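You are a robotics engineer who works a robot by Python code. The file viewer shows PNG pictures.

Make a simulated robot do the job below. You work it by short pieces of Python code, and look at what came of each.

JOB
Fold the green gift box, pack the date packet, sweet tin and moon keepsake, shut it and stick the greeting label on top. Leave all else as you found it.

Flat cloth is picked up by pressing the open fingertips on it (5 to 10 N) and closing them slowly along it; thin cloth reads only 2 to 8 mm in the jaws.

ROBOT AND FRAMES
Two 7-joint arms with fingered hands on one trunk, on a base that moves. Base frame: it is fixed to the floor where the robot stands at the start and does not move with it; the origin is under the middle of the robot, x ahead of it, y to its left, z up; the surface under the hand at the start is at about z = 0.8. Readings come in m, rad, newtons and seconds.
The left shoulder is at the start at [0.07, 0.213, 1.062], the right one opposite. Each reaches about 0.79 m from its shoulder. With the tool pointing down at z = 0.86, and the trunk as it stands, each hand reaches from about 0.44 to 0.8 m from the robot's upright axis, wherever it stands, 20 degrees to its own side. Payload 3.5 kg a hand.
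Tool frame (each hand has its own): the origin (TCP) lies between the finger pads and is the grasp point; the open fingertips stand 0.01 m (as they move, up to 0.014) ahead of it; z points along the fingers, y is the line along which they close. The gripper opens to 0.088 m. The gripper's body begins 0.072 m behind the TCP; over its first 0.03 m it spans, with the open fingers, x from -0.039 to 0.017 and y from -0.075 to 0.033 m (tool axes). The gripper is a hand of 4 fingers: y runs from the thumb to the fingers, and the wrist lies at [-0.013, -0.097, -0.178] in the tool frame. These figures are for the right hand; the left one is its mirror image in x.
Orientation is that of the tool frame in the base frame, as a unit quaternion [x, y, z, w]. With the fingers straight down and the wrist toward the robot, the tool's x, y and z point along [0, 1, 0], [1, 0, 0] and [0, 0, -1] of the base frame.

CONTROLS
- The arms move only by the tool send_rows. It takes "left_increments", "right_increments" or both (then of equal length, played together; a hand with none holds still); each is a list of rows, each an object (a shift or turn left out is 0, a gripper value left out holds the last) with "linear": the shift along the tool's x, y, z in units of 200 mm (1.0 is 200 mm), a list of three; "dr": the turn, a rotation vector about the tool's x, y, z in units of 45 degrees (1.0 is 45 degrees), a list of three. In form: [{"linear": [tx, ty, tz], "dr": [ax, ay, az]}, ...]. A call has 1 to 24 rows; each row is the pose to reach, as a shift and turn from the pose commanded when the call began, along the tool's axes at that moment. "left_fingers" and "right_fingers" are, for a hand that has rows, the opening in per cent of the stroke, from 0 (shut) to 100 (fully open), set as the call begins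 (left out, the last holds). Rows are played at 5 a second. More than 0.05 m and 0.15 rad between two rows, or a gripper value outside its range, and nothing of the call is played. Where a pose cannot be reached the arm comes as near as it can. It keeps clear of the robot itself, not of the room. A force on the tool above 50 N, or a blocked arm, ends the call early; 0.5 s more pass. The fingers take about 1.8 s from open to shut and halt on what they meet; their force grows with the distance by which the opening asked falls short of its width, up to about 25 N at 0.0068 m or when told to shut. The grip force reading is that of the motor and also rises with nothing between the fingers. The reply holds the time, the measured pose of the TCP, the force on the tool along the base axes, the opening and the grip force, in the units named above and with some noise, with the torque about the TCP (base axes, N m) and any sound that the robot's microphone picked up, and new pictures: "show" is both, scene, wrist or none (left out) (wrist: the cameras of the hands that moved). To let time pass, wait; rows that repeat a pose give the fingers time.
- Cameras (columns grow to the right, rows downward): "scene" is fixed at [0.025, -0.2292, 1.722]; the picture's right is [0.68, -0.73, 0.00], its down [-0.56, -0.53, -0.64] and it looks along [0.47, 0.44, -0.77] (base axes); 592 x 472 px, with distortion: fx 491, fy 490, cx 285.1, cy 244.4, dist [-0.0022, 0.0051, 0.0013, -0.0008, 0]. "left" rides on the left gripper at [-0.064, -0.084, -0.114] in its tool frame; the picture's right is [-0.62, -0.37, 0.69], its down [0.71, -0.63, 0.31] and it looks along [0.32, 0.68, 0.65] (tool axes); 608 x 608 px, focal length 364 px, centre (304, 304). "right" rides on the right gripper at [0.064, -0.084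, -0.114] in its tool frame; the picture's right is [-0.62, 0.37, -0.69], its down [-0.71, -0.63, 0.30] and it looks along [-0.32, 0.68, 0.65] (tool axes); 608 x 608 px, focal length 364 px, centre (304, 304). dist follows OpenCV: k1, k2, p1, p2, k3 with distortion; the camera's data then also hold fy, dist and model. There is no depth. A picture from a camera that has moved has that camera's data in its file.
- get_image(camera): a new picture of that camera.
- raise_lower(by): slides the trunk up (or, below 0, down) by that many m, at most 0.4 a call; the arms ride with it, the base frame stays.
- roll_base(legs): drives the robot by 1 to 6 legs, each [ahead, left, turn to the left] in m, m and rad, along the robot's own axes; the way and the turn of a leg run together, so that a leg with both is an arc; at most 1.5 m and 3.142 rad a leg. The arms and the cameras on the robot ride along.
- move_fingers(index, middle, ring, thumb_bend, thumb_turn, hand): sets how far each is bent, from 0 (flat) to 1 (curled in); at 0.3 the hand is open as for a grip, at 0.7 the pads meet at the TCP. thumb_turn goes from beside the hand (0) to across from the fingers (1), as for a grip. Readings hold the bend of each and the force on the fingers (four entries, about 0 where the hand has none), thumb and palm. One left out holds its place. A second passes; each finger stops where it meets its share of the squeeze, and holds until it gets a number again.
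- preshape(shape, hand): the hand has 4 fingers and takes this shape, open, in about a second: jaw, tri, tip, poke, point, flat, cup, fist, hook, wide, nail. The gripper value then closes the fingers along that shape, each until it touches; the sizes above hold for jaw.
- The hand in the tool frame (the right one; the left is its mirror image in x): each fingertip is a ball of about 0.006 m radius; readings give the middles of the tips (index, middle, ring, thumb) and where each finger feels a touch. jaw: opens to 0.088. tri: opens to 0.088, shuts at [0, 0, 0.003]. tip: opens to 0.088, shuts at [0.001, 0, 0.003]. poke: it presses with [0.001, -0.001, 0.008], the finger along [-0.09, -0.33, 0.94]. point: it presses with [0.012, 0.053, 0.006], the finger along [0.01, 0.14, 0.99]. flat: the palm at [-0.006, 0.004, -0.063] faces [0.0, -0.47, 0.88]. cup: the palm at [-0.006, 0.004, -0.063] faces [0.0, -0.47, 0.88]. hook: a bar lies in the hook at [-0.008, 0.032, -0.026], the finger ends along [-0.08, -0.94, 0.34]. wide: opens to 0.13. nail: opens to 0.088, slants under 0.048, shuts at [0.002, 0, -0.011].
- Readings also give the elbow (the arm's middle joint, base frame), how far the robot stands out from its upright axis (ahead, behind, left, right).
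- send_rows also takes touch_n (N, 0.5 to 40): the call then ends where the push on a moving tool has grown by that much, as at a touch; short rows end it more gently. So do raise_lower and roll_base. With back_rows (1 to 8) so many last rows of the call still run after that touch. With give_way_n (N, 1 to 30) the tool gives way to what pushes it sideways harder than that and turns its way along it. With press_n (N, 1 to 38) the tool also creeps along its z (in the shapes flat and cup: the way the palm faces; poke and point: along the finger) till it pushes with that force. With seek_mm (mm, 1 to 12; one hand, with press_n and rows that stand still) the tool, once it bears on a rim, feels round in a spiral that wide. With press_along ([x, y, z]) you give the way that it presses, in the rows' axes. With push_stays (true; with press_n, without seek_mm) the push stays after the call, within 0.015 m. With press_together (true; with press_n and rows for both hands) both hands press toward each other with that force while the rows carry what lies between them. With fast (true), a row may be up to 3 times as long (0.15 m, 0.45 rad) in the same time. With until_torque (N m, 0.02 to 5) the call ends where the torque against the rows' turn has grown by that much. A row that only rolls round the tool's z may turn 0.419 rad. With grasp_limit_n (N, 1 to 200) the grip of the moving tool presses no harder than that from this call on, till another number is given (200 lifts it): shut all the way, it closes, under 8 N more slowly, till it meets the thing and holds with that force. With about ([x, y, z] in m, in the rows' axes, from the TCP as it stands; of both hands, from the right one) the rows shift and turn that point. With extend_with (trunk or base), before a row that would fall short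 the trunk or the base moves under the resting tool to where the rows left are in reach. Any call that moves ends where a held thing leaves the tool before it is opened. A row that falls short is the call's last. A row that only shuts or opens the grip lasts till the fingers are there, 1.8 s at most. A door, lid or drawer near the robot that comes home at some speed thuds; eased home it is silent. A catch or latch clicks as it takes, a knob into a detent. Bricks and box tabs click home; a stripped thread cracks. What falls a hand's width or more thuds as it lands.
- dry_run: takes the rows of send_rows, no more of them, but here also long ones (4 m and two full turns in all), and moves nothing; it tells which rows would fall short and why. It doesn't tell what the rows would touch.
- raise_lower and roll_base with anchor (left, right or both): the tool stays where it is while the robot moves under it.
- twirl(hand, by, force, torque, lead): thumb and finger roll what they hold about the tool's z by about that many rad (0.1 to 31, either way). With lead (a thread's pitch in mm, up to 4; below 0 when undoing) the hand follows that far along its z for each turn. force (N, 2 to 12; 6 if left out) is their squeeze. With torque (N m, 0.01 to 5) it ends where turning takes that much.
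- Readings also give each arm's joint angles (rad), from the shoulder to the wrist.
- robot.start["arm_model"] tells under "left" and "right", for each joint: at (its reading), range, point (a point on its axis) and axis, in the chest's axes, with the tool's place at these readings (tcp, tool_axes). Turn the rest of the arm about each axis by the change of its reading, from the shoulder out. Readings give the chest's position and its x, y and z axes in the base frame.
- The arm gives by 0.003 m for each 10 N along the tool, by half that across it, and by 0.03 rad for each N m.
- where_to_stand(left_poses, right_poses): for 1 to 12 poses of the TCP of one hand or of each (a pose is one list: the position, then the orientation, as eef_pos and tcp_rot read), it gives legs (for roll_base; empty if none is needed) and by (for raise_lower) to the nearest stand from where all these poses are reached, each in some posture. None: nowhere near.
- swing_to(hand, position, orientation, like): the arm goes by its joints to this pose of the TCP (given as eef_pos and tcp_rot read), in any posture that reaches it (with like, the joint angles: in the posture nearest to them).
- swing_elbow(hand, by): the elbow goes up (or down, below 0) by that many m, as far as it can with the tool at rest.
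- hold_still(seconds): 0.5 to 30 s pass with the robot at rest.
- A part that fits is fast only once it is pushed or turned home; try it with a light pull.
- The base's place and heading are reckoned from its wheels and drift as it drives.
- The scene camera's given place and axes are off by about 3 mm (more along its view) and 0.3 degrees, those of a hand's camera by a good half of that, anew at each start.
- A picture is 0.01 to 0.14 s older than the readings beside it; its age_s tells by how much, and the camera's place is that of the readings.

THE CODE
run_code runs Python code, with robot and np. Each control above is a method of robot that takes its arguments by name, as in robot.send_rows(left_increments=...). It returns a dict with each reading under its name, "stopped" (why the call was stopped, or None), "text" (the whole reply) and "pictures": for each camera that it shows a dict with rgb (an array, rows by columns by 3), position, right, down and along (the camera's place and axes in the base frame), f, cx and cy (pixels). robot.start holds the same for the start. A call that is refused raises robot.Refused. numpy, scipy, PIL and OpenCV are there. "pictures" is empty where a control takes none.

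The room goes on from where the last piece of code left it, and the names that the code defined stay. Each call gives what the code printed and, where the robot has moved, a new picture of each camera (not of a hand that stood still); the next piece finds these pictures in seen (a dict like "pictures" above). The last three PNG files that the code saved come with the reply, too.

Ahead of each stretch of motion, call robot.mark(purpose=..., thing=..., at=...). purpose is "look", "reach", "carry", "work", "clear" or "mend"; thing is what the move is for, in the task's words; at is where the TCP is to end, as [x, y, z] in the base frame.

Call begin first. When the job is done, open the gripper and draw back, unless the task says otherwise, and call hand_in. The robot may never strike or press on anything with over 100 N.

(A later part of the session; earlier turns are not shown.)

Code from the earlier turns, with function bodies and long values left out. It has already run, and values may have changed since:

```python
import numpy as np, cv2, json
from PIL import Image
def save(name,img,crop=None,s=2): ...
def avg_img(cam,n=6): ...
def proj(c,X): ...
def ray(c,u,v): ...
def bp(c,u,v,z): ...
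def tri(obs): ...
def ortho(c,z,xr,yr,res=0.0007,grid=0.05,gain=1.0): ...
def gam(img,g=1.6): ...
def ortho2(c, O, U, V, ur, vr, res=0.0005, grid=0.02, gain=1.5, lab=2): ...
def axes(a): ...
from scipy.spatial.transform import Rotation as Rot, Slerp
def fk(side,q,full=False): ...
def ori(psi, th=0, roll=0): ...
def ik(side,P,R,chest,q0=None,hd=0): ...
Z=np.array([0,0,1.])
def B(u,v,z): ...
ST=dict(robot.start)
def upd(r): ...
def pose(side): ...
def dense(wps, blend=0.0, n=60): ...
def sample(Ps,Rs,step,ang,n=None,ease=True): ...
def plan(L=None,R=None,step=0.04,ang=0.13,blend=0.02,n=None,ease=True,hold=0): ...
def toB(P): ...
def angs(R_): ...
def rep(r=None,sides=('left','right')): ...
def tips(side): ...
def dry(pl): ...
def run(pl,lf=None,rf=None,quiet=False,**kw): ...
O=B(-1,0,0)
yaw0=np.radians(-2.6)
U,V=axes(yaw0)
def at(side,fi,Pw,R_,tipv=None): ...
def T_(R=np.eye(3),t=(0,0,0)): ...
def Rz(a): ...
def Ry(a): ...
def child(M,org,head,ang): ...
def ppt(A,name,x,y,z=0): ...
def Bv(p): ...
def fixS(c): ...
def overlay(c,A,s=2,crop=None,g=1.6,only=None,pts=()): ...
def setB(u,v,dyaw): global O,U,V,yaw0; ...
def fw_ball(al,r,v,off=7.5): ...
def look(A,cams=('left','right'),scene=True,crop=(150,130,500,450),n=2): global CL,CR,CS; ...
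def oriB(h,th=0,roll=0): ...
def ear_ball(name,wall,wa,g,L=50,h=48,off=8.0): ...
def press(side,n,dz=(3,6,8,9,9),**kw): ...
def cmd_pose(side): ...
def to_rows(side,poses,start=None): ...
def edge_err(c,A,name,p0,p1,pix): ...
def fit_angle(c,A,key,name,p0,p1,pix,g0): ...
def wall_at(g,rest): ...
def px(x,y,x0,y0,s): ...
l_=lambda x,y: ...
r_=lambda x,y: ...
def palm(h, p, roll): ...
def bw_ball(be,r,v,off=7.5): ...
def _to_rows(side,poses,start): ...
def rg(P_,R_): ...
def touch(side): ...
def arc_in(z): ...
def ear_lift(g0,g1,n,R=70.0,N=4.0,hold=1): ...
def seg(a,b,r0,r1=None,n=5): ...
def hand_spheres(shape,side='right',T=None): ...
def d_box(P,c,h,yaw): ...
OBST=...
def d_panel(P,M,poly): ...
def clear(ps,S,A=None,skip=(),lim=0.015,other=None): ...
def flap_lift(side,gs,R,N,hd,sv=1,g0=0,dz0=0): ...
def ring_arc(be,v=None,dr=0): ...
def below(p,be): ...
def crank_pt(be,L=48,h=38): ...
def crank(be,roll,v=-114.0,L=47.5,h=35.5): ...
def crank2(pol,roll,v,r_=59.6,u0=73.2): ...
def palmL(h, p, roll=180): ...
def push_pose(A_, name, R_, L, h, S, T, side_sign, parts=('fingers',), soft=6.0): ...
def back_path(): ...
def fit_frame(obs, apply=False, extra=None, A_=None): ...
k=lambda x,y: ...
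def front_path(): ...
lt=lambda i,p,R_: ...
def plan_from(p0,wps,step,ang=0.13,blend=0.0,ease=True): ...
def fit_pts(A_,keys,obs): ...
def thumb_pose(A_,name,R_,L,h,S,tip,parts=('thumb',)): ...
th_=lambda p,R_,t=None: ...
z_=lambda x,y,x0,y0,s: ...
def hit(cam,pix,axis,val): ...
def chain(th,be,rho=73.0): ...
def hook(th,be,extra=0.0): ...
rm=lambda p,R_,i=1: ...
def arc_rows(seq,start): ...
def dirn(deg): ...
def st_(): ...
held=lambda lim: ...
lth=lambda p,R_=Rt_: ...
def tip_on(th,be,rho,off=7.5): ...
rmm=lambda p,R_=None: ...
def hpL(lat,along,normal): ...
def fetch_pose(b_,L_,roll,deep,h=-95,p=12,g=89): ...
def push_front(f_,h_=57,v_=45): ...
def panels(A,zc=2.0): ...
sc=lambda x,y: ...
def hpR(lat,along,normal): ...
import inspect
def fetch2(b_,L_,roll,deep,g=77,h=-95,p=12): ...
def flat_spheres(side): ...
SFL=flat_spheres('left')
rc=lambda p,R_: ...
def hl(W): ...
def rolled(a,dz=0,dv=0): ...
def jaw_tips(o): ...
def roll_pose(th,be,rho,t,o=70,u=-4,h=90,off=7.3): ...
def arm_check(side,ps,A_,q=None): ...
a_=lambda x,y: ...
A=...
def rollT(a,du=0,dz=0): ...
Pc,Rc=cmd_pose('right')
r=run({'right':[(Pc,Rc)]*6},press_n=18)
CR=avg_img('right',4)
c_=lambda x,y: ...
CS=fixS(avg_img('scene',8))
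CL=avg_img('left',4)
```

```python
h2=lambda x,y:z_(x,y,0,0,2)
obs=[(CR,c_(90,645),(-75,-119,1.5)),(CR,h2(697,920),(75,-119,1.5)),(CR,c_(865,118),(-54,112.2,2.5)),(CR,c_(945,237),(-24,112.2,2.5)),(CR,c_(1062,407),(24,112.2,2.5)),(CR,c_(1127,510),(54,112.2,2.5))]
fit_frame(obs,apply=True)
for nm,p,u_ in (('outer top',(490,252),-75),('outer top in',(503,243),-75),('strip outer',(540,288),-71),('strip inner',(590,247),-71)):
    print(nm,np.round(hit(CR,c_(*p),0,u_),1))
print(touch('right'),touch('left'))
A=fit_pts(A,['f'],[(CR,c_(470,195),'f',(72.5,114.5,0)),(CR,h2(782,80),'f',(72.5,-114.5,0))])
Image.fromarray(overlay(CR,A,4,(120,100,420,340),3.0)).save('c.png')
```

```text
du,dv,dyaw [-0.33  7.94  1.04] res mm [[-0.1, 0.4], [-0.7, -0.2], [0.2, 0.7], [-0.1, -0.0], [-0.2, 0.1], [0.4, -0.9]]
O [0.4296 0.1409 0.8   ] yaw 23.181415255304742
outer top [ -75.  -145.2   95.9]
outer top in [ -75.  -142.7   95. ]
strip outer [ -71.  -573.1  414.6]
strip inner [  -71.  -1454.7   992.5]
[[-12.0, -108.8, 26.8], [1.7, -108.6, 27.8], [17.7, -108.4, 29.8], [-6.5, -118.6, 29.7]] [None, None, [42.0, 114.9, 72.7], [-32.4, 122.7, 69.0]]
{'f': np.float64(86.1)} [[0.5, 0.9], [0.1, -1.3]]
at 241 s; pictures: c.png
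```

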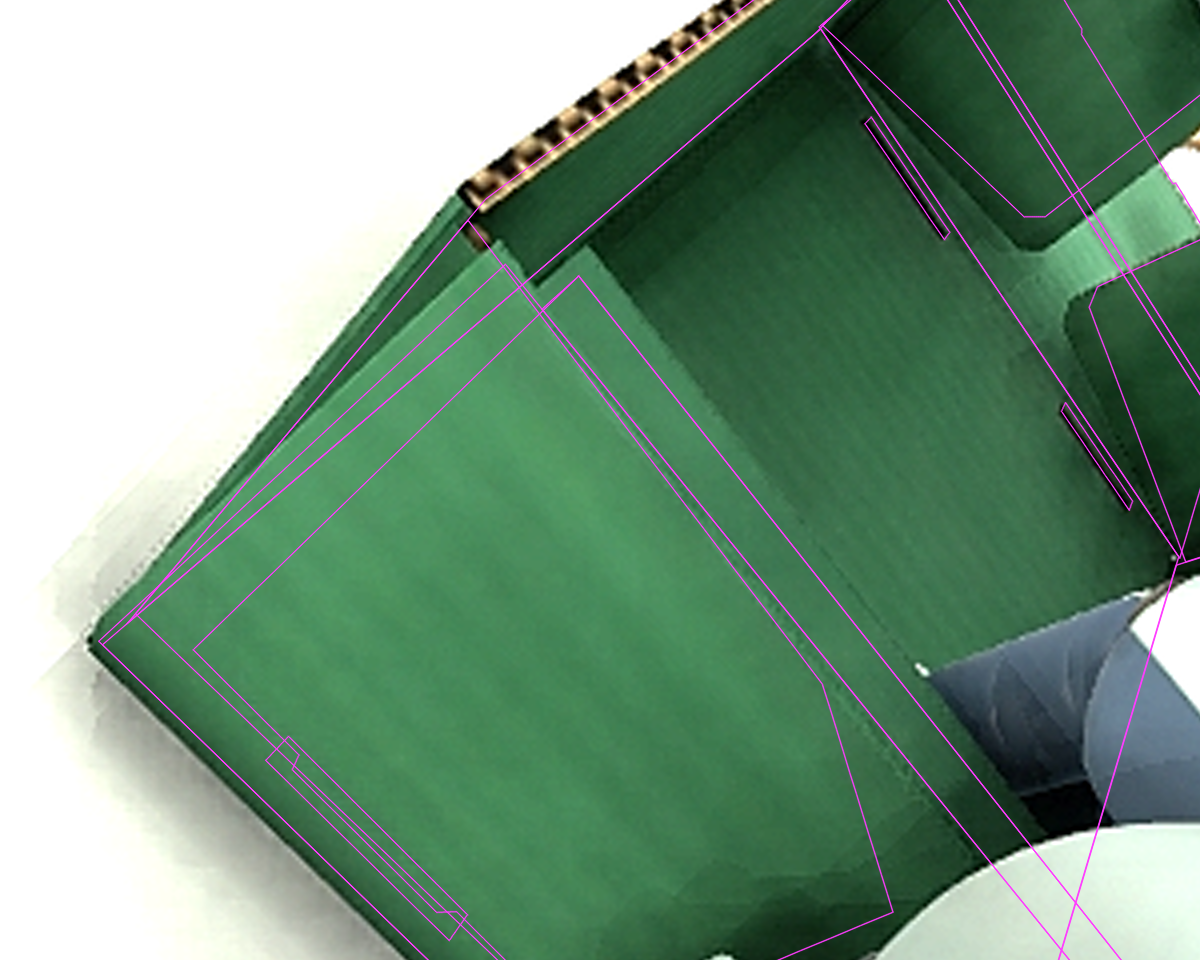

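```python
def avg_img(cam,n=6):
    ims=[]
    for i in range(n):
        r_=robot.get_image(camera=cam)
        if r_['text']!='taken': print('get_image:',r_['text'])
        p=r_['pictures'][cam]; ims.append(p['rgb'].astype(np.float32))
    p=dict(p); p['rgb']=np.clip(np.mean(ims,0),0,255).astype(np.uint8); p['t']=r_.get('t')
    return p
Rj=oriB(90,0,0); print(np.round(toB(cmd_pose('right')[0]),1))
pr=[(B(-6,v_,z),Rj) for v_,z in ((-126,32),(-125,33),(-124,34),(-123,34),(-122,34),(-122,34),(-122,34))]
robot.mark(purpose='work',thing='green gift box right side wall',at=pr[-1][0].tolist())
r=run({'right':pr},rf=52); rep(None,('left',)); print(touch('left'),touch('right'),ST['right_fingertips'],ST['right_gripper_force'])
A.update(efl=80,ebl=88,b=85); look(A,('right',)); Image.fromarray(overlay(CS,A,9,(290,270,380,375),3.2,only=['none'])).save('c.png')
```

```text
[  -6.5 -125.2   24.4]
t=243.0 stopped: None
   | right joints allow a turn about the tool's z of: [2.618, -1.396]
  right B [  -6.6 -121.5   31.9] ang [113.1  -0.3   0.2] F [0.1, 0.2, -0.5] open 0.0563 ff [0.0, 0.0, 0.1, 0.0, 0.0, 0.1] q [ 1.89  0.03  0.53  1.37 -0.16 -0.71 -1.68]
  left B [  5.6 116.5  16.7] ang [-62.1  25.6 -11. ] F [1.0, 1.6, 13.4] open 0.046 ff [0.0, 0.0, 6.6, 0.0, 7.0, 0.1] q [ 1.94  0.82 -0.24  1.8  -1.04 -0.42 -1.55]
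[None, None, [42.7, 117.3, 74.1], [-30.3, 124.3, 72.1]] [[-11.9, -103.9, 28.9], [1.8, -103.5, 29.8], [17.8, -103.2, 31.6], [-6.2, -113.6, 31.8]] [[0.0057, 0.0373, 0.003], [-0.0097, 0.0377, 0.0037], [-0.0234, 0.0361, -0.0001], [0.0008, -0.0301, 0.0033]] 0.1
at 244 s; pictures: scene, right, a.png, b.png, c.png
```

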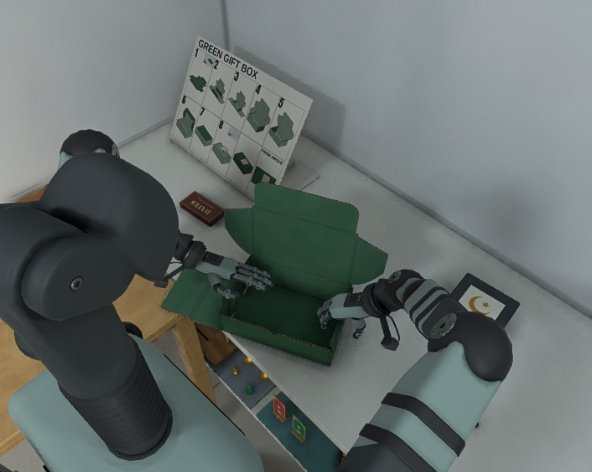

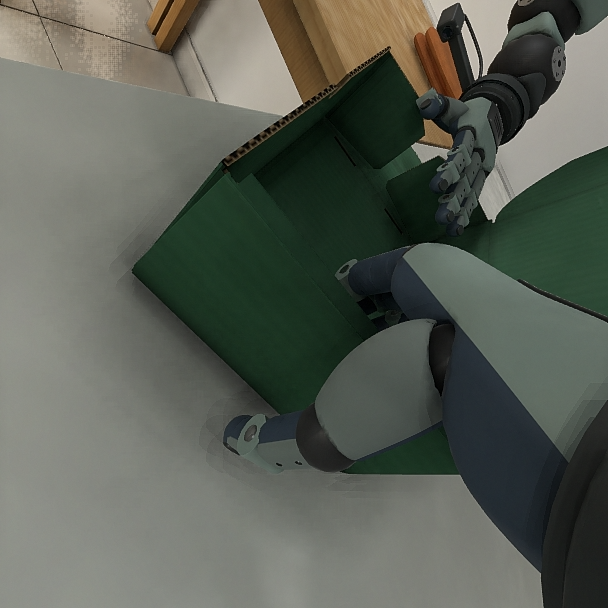

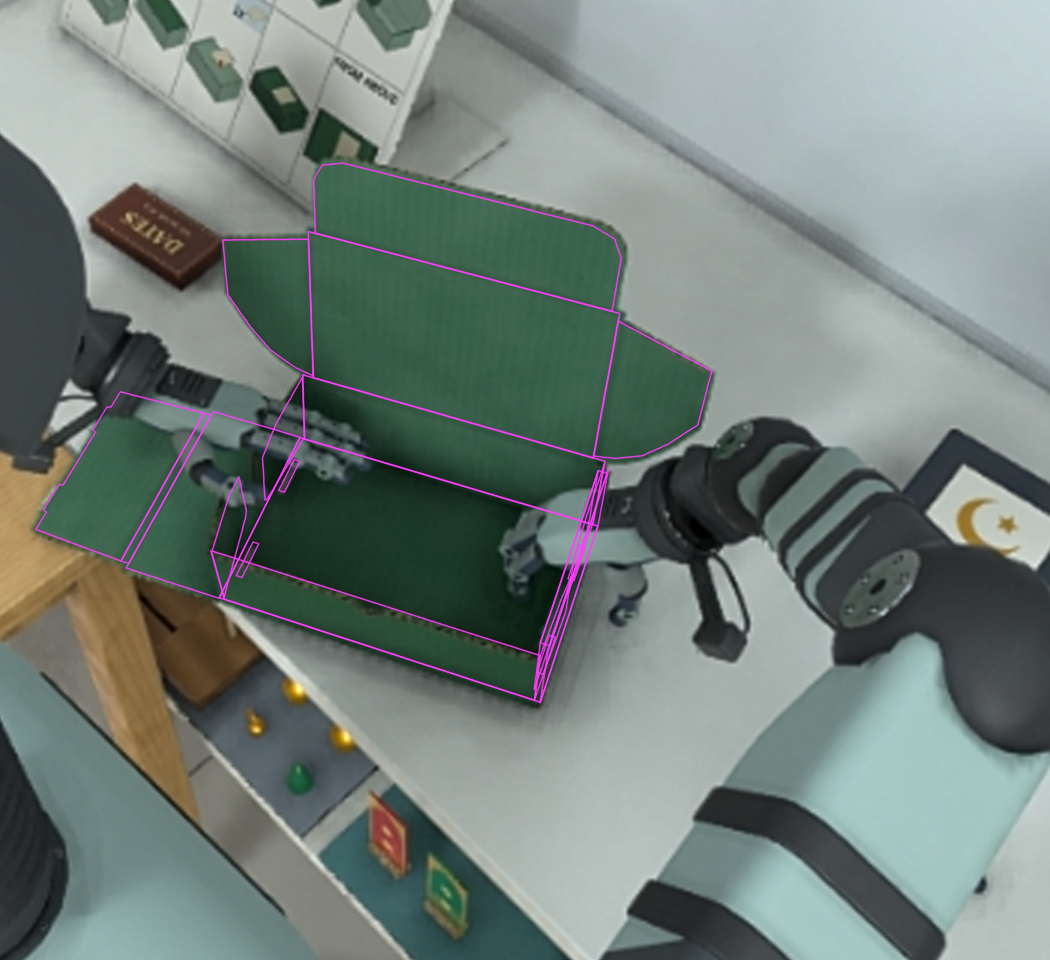

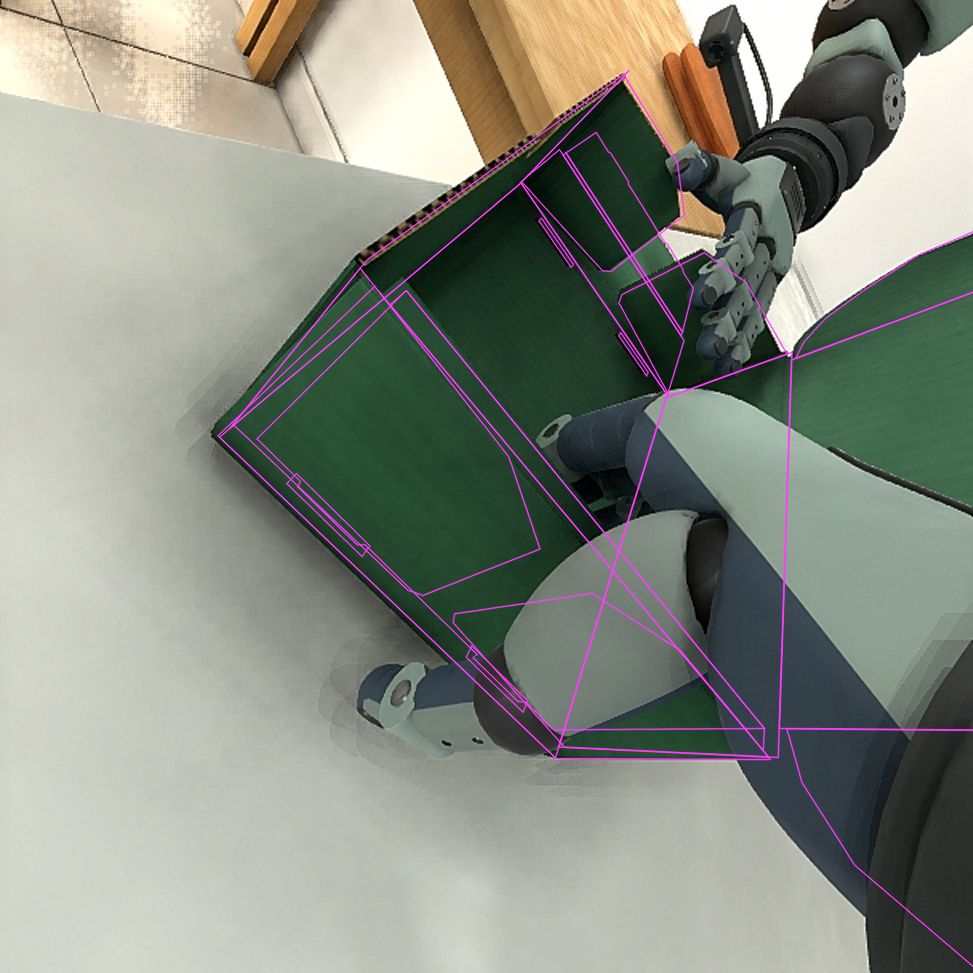

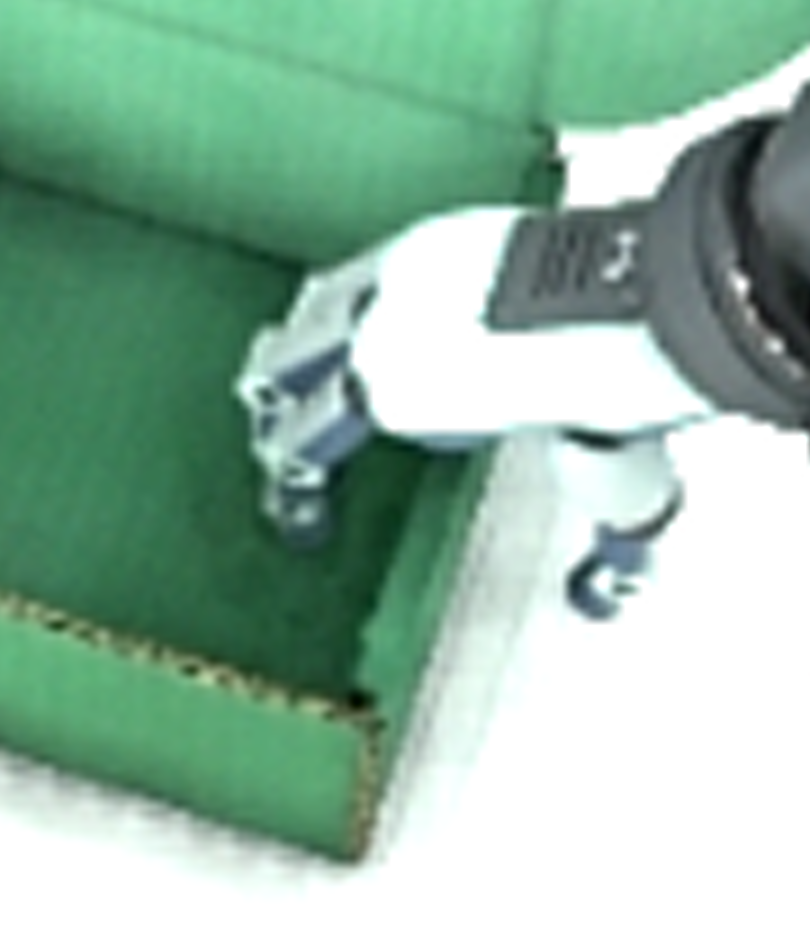

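```python
CR=avg_img('right',8); CL=avg_img('left',6)
Image.fromarray(overlay(CR,A,6,(200,140,400,340),3.0,only=['none'])).save('a.png')
Image.fromarray(overlay(CL,A,5,(200,60,440,260),3.0,only=['none'])).save('b.png')
Image.fromarray(overlay(CL,A,5,(200,60,440,260),3.0,only=['ir','tr','f'])).save('c.png')
```

```text
at 244 s; pictures: a.png, b.png, c.png
```

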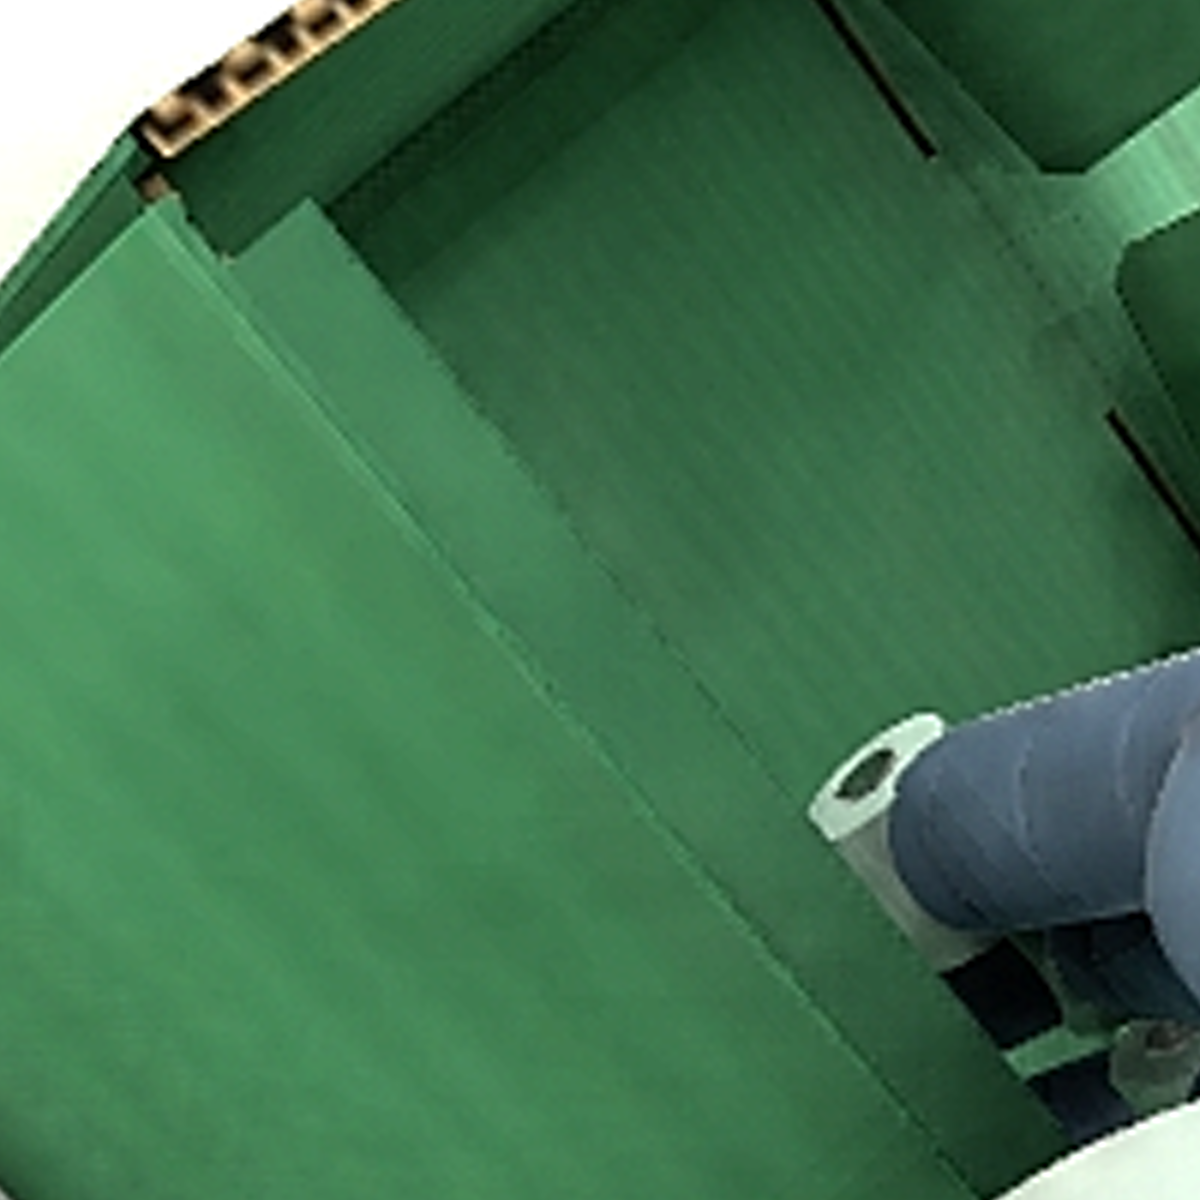

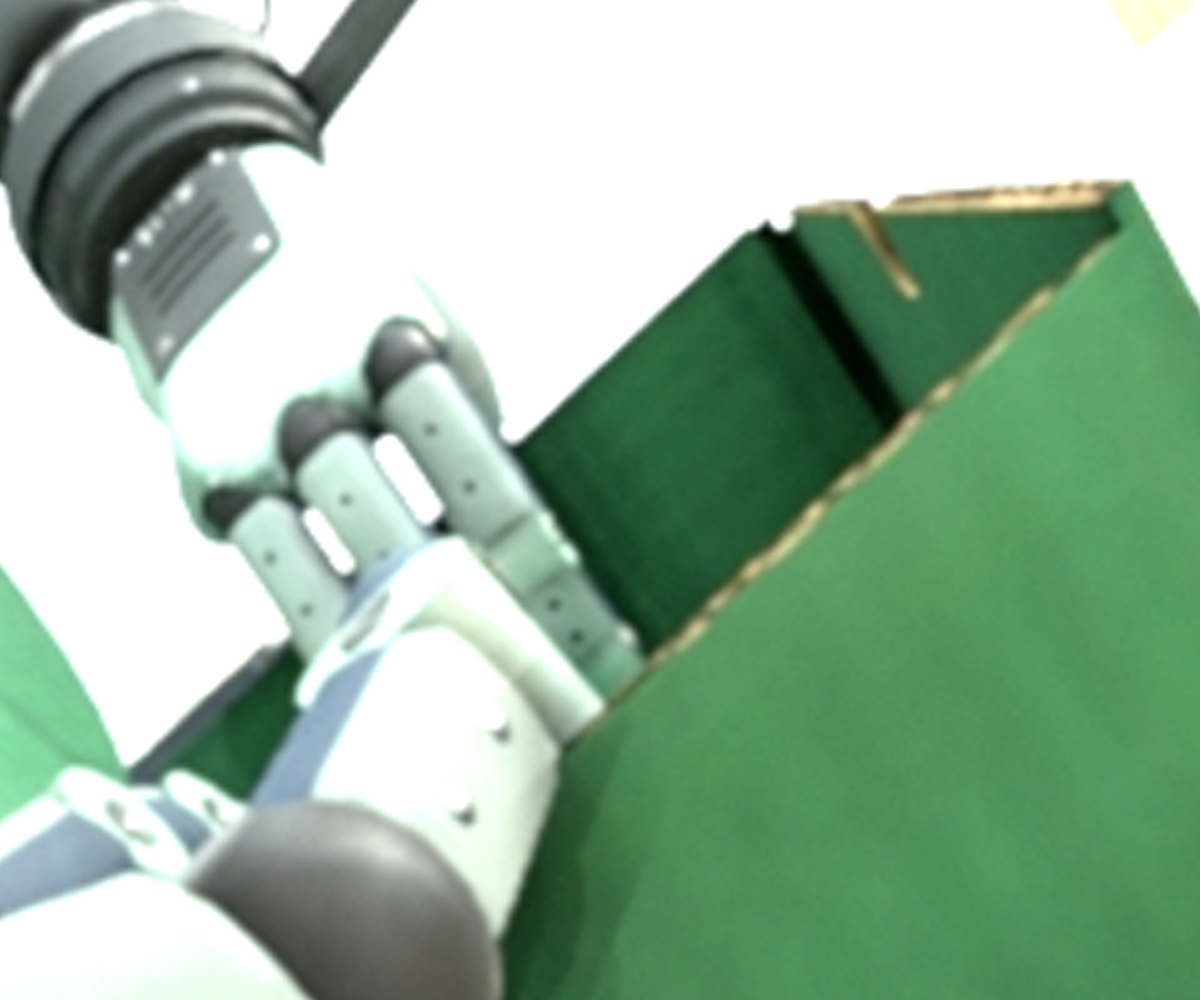

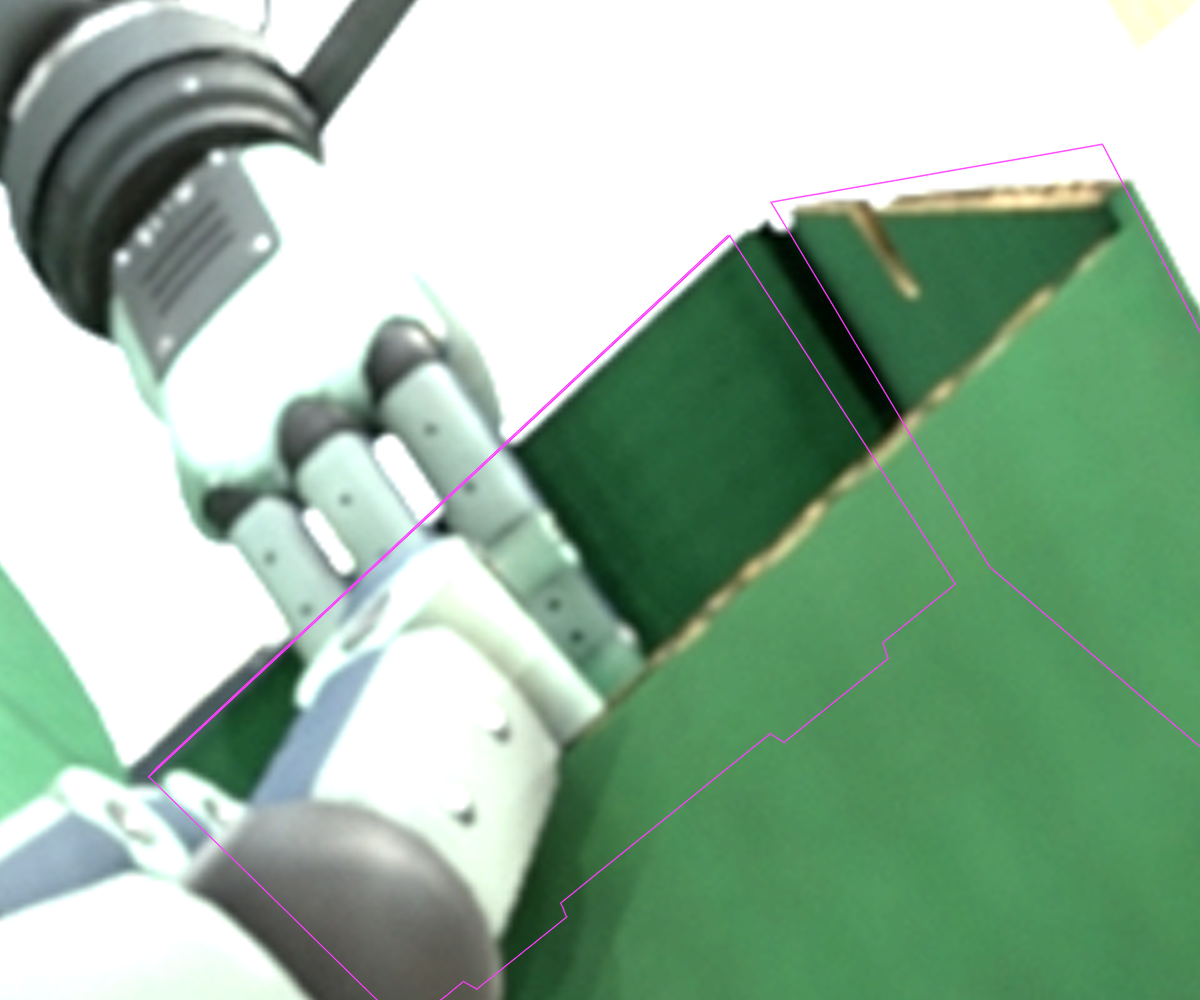

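```python
C0=fixS(dict(robot.start['pictures']['scene']))
Image.fromarray(cv2.resize(gam(C0['rgb'],1.6),None,fx=2,fy=2,interpolation=cv2.INTER_CUBIC)).save('a.png')
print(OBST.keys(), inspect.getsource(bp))
```

```text
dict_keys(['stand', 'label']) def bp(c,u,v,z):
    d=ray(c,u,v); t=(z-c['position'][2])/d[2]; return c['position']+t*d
at 244 s; pictures: a.png
```

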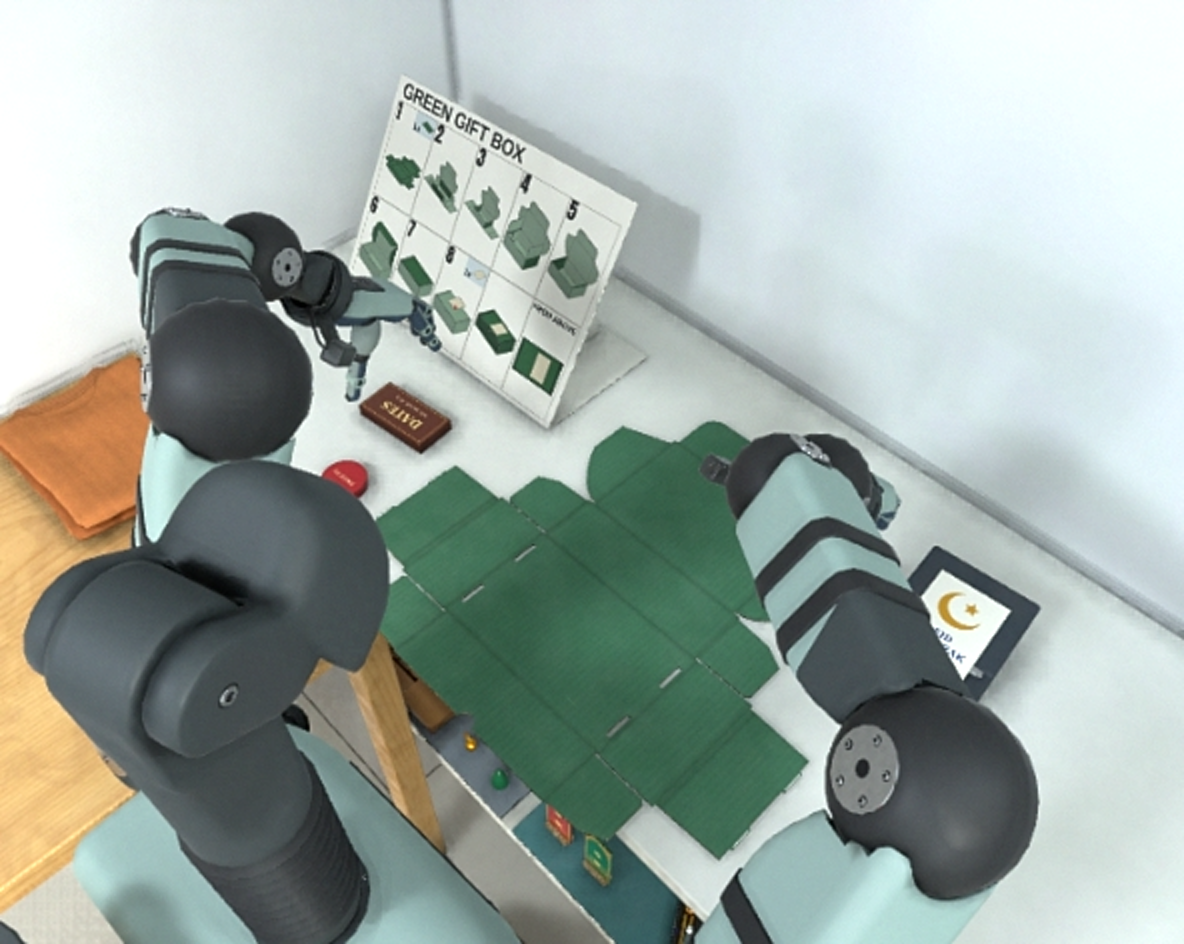

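```python
pts0=[bp(C0,*h2(*p),0.802) for p in ((525,552),(473,593),(671,678),(619,727))]; print(np.round(pts0,3),np.mean(pts0,0))
def frame(O_,yaw_):
    global O,yaw0,U,V
    O=np.array([O_[0],O_[1],0.8]); yaw0=np.radians(yaw_); U,V=axes(yaw0)
FR_now=(O.copy(),np.degrees(yaw0)); FR_t=((0.452,0.108),0.0)
frame(*FR_t)
MXv=np.array([-1,1,1.])
def jl(o): return jaw_tips(o)*MXv
SJL=lambda o:hand_spheres('jaw','left',jaw_tips(o))
OBST['tin']=(np.array([0.37,0.46,0.8]),np.array([0.43,0.52,0.82])) if False else OBST['label']
del OBST['tin']; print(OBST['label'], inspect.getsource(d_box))
Al={'f':84,'b':84,'lid':0,'efl':84,'ebl':84,'efr':90,'ebr':90,'sr':90,'tr':90,'ir':90,'sl':0,'tl':0,'il':0}
def lpose(th,be,rho,R_,u,o=70,i=0,off=7.3):
    c=tip_on(th,be,rho,off); return (B(u,118.5-c[0],c[1])-R_@jl(o)[i]/1000,R_)
R0=oriB(0,0,0)
ps=[(B(0,145,100),R0),(B(0,143,48),R0),(B(0,74,48),R0),(B(0,160,50),oriB(0,0,10)),(B(-5,310,52),oriB(-10,0,55))]
q=arm_check('left',ps,Al)
for h_,t_,ro in ((0,0,60),(-20,10,58),(-30,20,52)):
    R_=oriB(h_,t_,ro); P=(B(25,250,47)-R_@jl(70)[0]/1000,R_)
    print(h_,t_,ro,[np.round(toB(P[0]+R_@t/1000)).tolist() for t in jl(70)],'z axis',np.round(R_[:,2],2)); arm_check('left',[P],Al,q)
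```

```text
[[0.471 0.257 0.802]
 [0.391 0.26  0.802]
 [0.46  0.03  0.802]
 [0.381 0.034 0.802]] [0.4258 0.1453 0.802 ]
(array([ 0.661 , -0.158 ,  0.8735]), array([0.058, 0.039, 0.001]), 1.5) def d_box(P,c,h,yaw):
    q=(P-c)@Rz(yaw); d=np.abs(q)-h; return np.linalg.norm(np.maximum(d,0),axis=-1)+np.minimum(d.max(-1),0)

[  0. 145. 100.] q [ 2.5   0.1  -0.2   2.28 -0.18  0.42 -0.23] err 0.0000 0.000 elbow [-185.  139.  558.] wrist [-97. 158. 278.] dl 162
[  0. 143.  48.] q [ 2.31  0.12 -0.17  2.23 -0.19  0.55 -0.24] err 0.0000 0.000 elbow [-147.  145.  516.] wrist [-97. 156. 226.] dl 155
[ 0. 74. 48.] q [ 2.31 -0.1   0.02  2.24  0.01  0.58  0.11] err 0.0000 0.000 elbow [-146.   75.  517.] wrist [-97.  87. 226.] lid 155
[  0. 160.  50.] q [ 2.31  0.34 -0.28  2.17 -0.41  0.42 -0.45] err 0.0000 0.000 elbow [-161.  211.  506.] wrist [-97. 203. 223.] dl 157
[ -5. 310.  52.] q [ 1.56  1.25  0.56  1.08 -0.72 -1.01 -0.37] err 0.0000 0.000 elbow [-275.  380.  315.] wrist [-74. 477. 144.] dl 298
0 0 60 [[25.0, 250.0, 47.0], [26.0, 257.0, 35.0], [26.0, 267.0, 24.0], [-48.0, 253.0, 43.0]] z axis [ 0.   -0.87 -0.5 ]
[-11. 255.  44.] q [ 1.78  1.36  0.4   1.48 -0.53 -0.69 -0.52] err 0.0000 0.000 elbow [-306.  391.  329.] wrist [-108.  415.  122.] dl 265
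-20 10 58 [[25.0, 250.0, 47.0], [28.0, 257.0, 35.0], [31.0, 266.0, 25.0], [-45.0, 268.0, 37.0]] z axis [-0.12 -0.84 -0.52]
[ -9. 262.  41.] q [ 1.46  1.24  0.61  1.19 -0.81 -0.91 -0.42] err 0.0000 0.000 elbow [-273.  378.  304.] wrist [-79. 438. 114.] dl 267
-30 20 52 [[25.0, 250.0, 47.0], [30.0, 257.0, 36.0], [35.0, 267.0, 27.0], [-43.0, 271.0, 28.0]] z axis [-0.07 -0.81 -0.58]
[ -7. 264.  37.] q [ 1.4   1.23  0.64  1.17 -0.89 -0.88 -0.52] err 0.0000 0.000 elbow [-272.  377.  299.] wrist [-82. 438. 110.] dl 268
at 244 s; pictures: none, as the robot has not moved
```

```python
Lhov=(B(-8,146,112),oriB(0,0,0))
frame(*FR_now)
A.update(f=85,b=84)
Pl,Rl=pose('left')
def slerp(Ra,Rb,s): return Rot.from_rotvec(Rot.from_matrix(Rb@Ra.T).as_rotvec()*s).as_matrix()@Ra
wl=[(Pl+Z*0.03,Rl),(B(-8,140,105),slerp(Rl,Lhov[1],0.25))]
pl_=plan_from(pose('left'),wl,0.02,0.1,0.015)
print(len(pl_),clear(pl_[1:],SFL,A),clear(pl_[-1:],SJL(100),A,lim=0.04),clear(pl_[-1:],SFL,A,lim=0.04))
print(np.round(toB(Lhov[0]),1))
```

```text
6 {} {'fingers/ebl': (39, 0)} {'fingers/lid': (31, 0), 'fingers/dl': (35, 0)}
[ 57.7  98.3 112. ]
at 244 s; pictures: none, as the robot has not moved
```

```python
Rj=oriB(90,0,0); Pg=(B(-4,-115.3,42),Rj)
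n=len(pl_); Pr=pose('right')
pr=plan_from(Pr,[Pg],0.006,0.1); pr=(pr+[Pg]*n)[:n]
robot.mark(purpose='reach',thing='green gift box right side wall',at=Pg[0].tolist())
r=run({'left':pl_,'right':pr},rf=0); print(touch('right'),ST['right_fingertips'],ST['right_gripper_force'])
robot.mark(purpose='reach',thing='green gift box left ears',at=pl_[-1][0].tolist())
r=upd(robot.preshape(shape='jaw',hand='left')); rep(r); print(touch('right'),ST['right_fingertips'],ST['right_gripper_force'])
look(A,('left','right'))
```

```text
t=244.5 stopped: stopped in row 3 (left hand): the held thing left the tool; the commanded pose is now the measured one
   | left joints allow a turn about the tool's z of: [2.269, -5.061]
   | right joints allow a turn about the tool's z of: [2.618, -1.396]
   | stopped in row 3 (left hand): the held thing left the tool; the commanded pose is now the measured one
  left B [  6.2 119.1  29.1] ang [-62.2  25.2 -11.5] F [-0.6, 1.1, 0.6] open 0.0457 ff [0.1, 0.0, 0.0, 0.0, 0.0, 0.0] q [ 2.02  0.81 -0.29  1.84 -1.03 -0.43 -1.54]
  right B [  -4.2 -119.5   34.3] ang [113.   -0.4   0.5] F [0.3, -0.3, 0.4] open 0.0252 ff [0.1, 0.0, 0.0, 0.0, 0.0, 0.0] q [ 1.9   0.02  0.53  1.37 -0.16 -0.71 -1.67]
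[[-9.5, -101.9, 31.3], [4.2, -101.5, 32.1], [20.2, -101.2, 33.9], [-3.8, -111.6, 34.1]] [[0.0046, 0.0187, 0.003], [-0.0089, 0.0189, 0.0036], [-0.0227, 0.0169, 0.0001], [-0.0007, -0.0213, 0.0029]] 0.1
t=245.5 stopped: None
  left B [  5.5 118.3  31.5] ang [-62.2  25.3 -11.6] F [-0.6, -1.7, 3.9] open 0.0824 ff [0.0, 0.0, 0.0, 0.0, 4.3, 0.1] q [ 2.02  0.81 -0.29  1.84 -1.03 -0.43 -1.53]
  right B [  -5.3 -118.5   32.8] ang [113.1  -0.4   0.5] F [-0.2, 0.2, 1.0] open 0.001 ff [1.7, 0.8, 1.2, 0.0, 4.0, 0.0] q [ 1.9   0.02  0.53  1.37 -0.16 -0.72 -1.67]
[[-9.9, -117.0, 28.3], [3.8, -115.5, 28.7], [17.5, -115.4, 32.4], [-5.4, -125.6, 29.0]] [[0.0047, 0.0078, 0.0035], [-0.0093, 0.0078, 0.0042], [-0.0232, 0.007, 0.0009], [0.0003, -0.0121, 0.0033]] 3.7
at 246 s; pictures: scene, right, left, a.png, b.png, c.png
```

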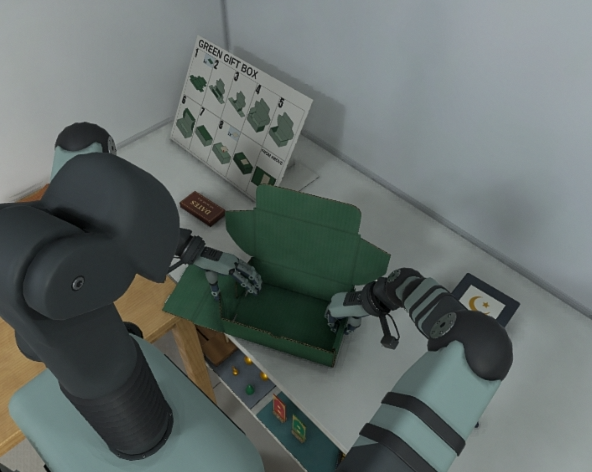

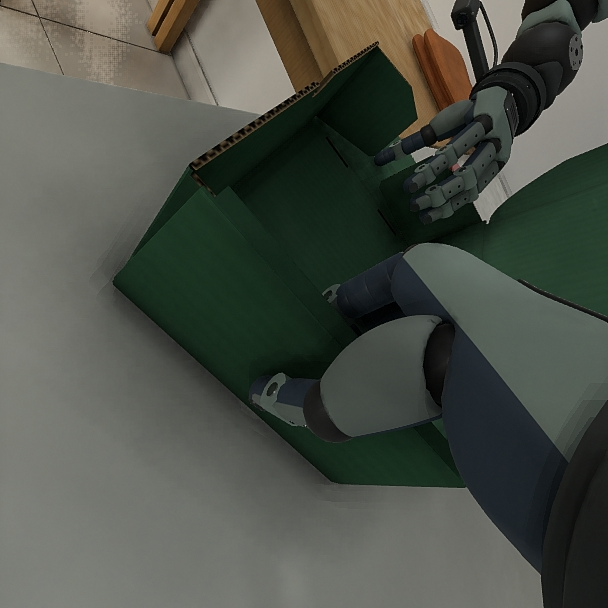

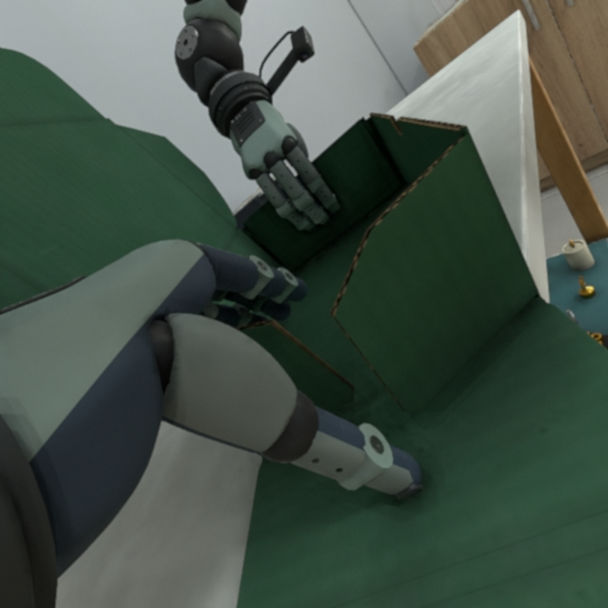

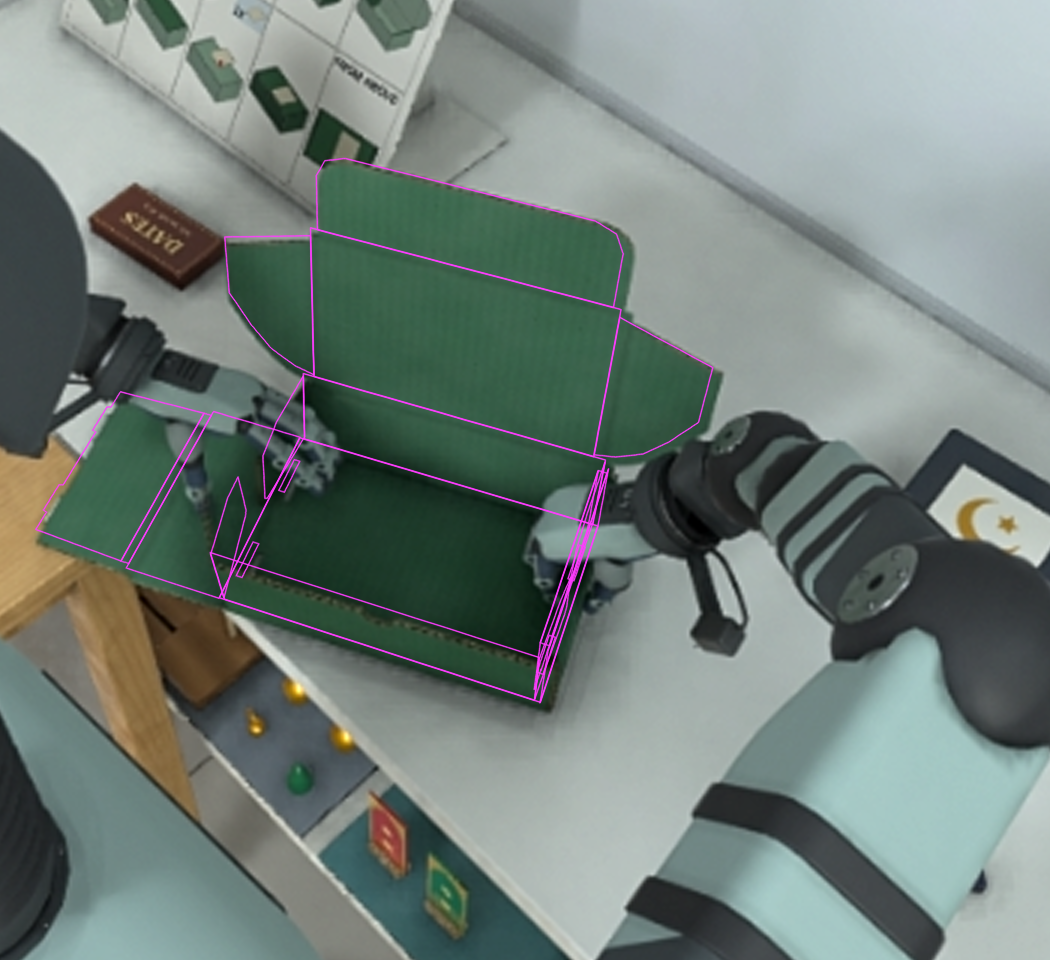

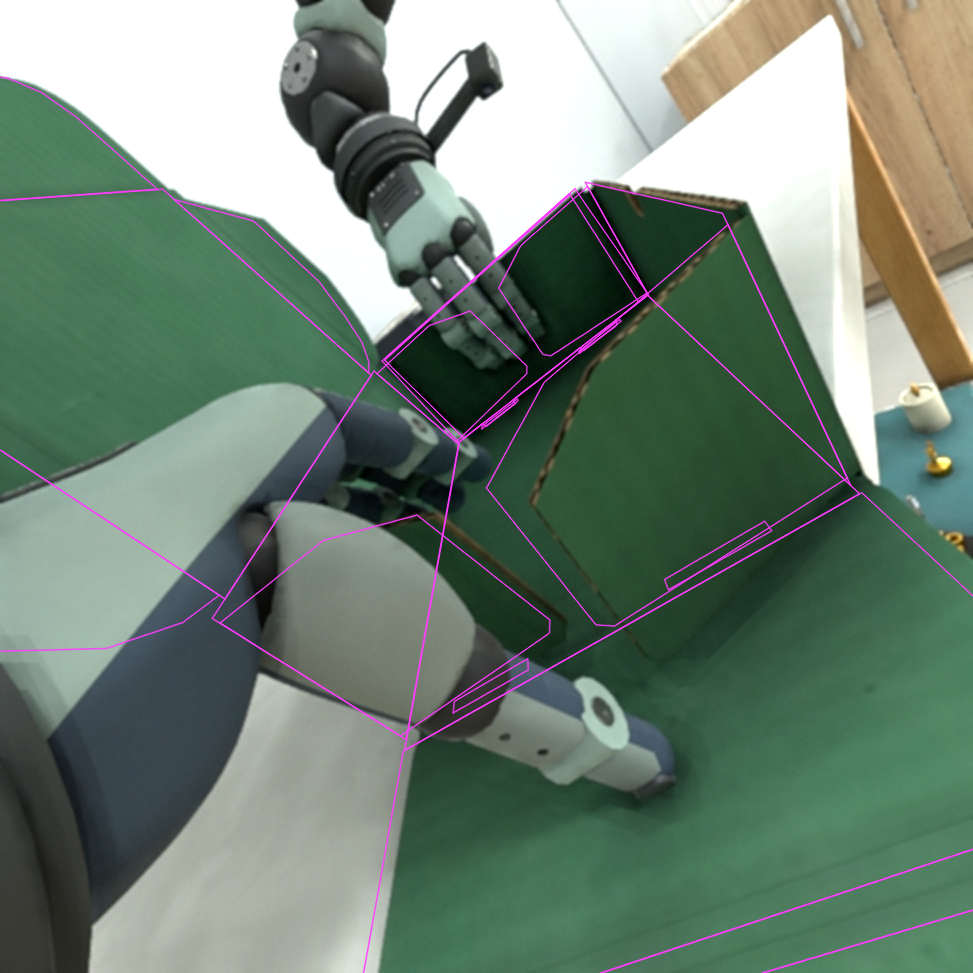

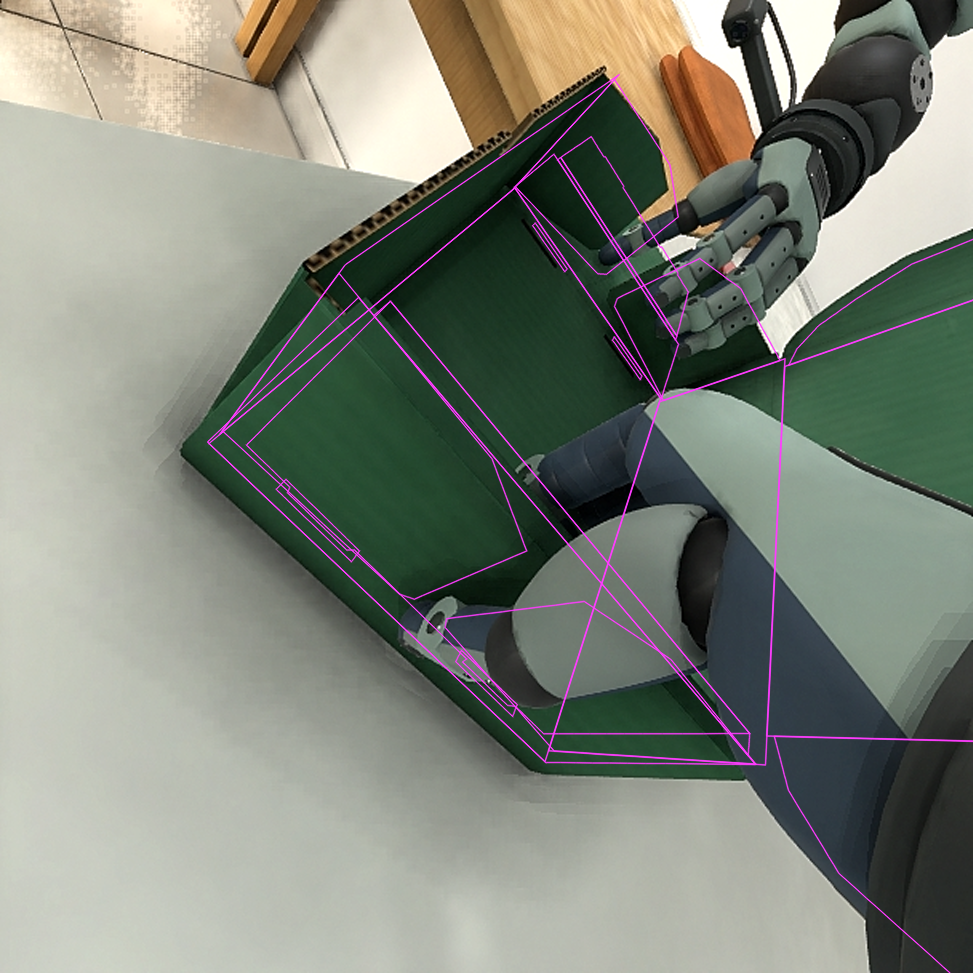

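```python
CL=avg_img('left',12)
im=CL['rgb'][150:290,225:425].astype(float); im=np.clip((im/255)**0.7*2.6*255,0,255).astype(np.uint8)
Image.fromarray(cv2.resize(im,None,fx=6,fy=6,interpolation=cv2.INTER_CUBIC)).save('a.png')
CR=avg_img('right',4); CS=fixS(avg_img('scene',4))
Image.fromarray(overlay(CR,A,2,None,2.5,only=['none'])).save('b.png')
Image.fromarray(overlay(CL,A,2,None,2.5,only=['none'])).save('c.png')
```

```text
at 246 s; pictures: a.png, b.png, c.png
```

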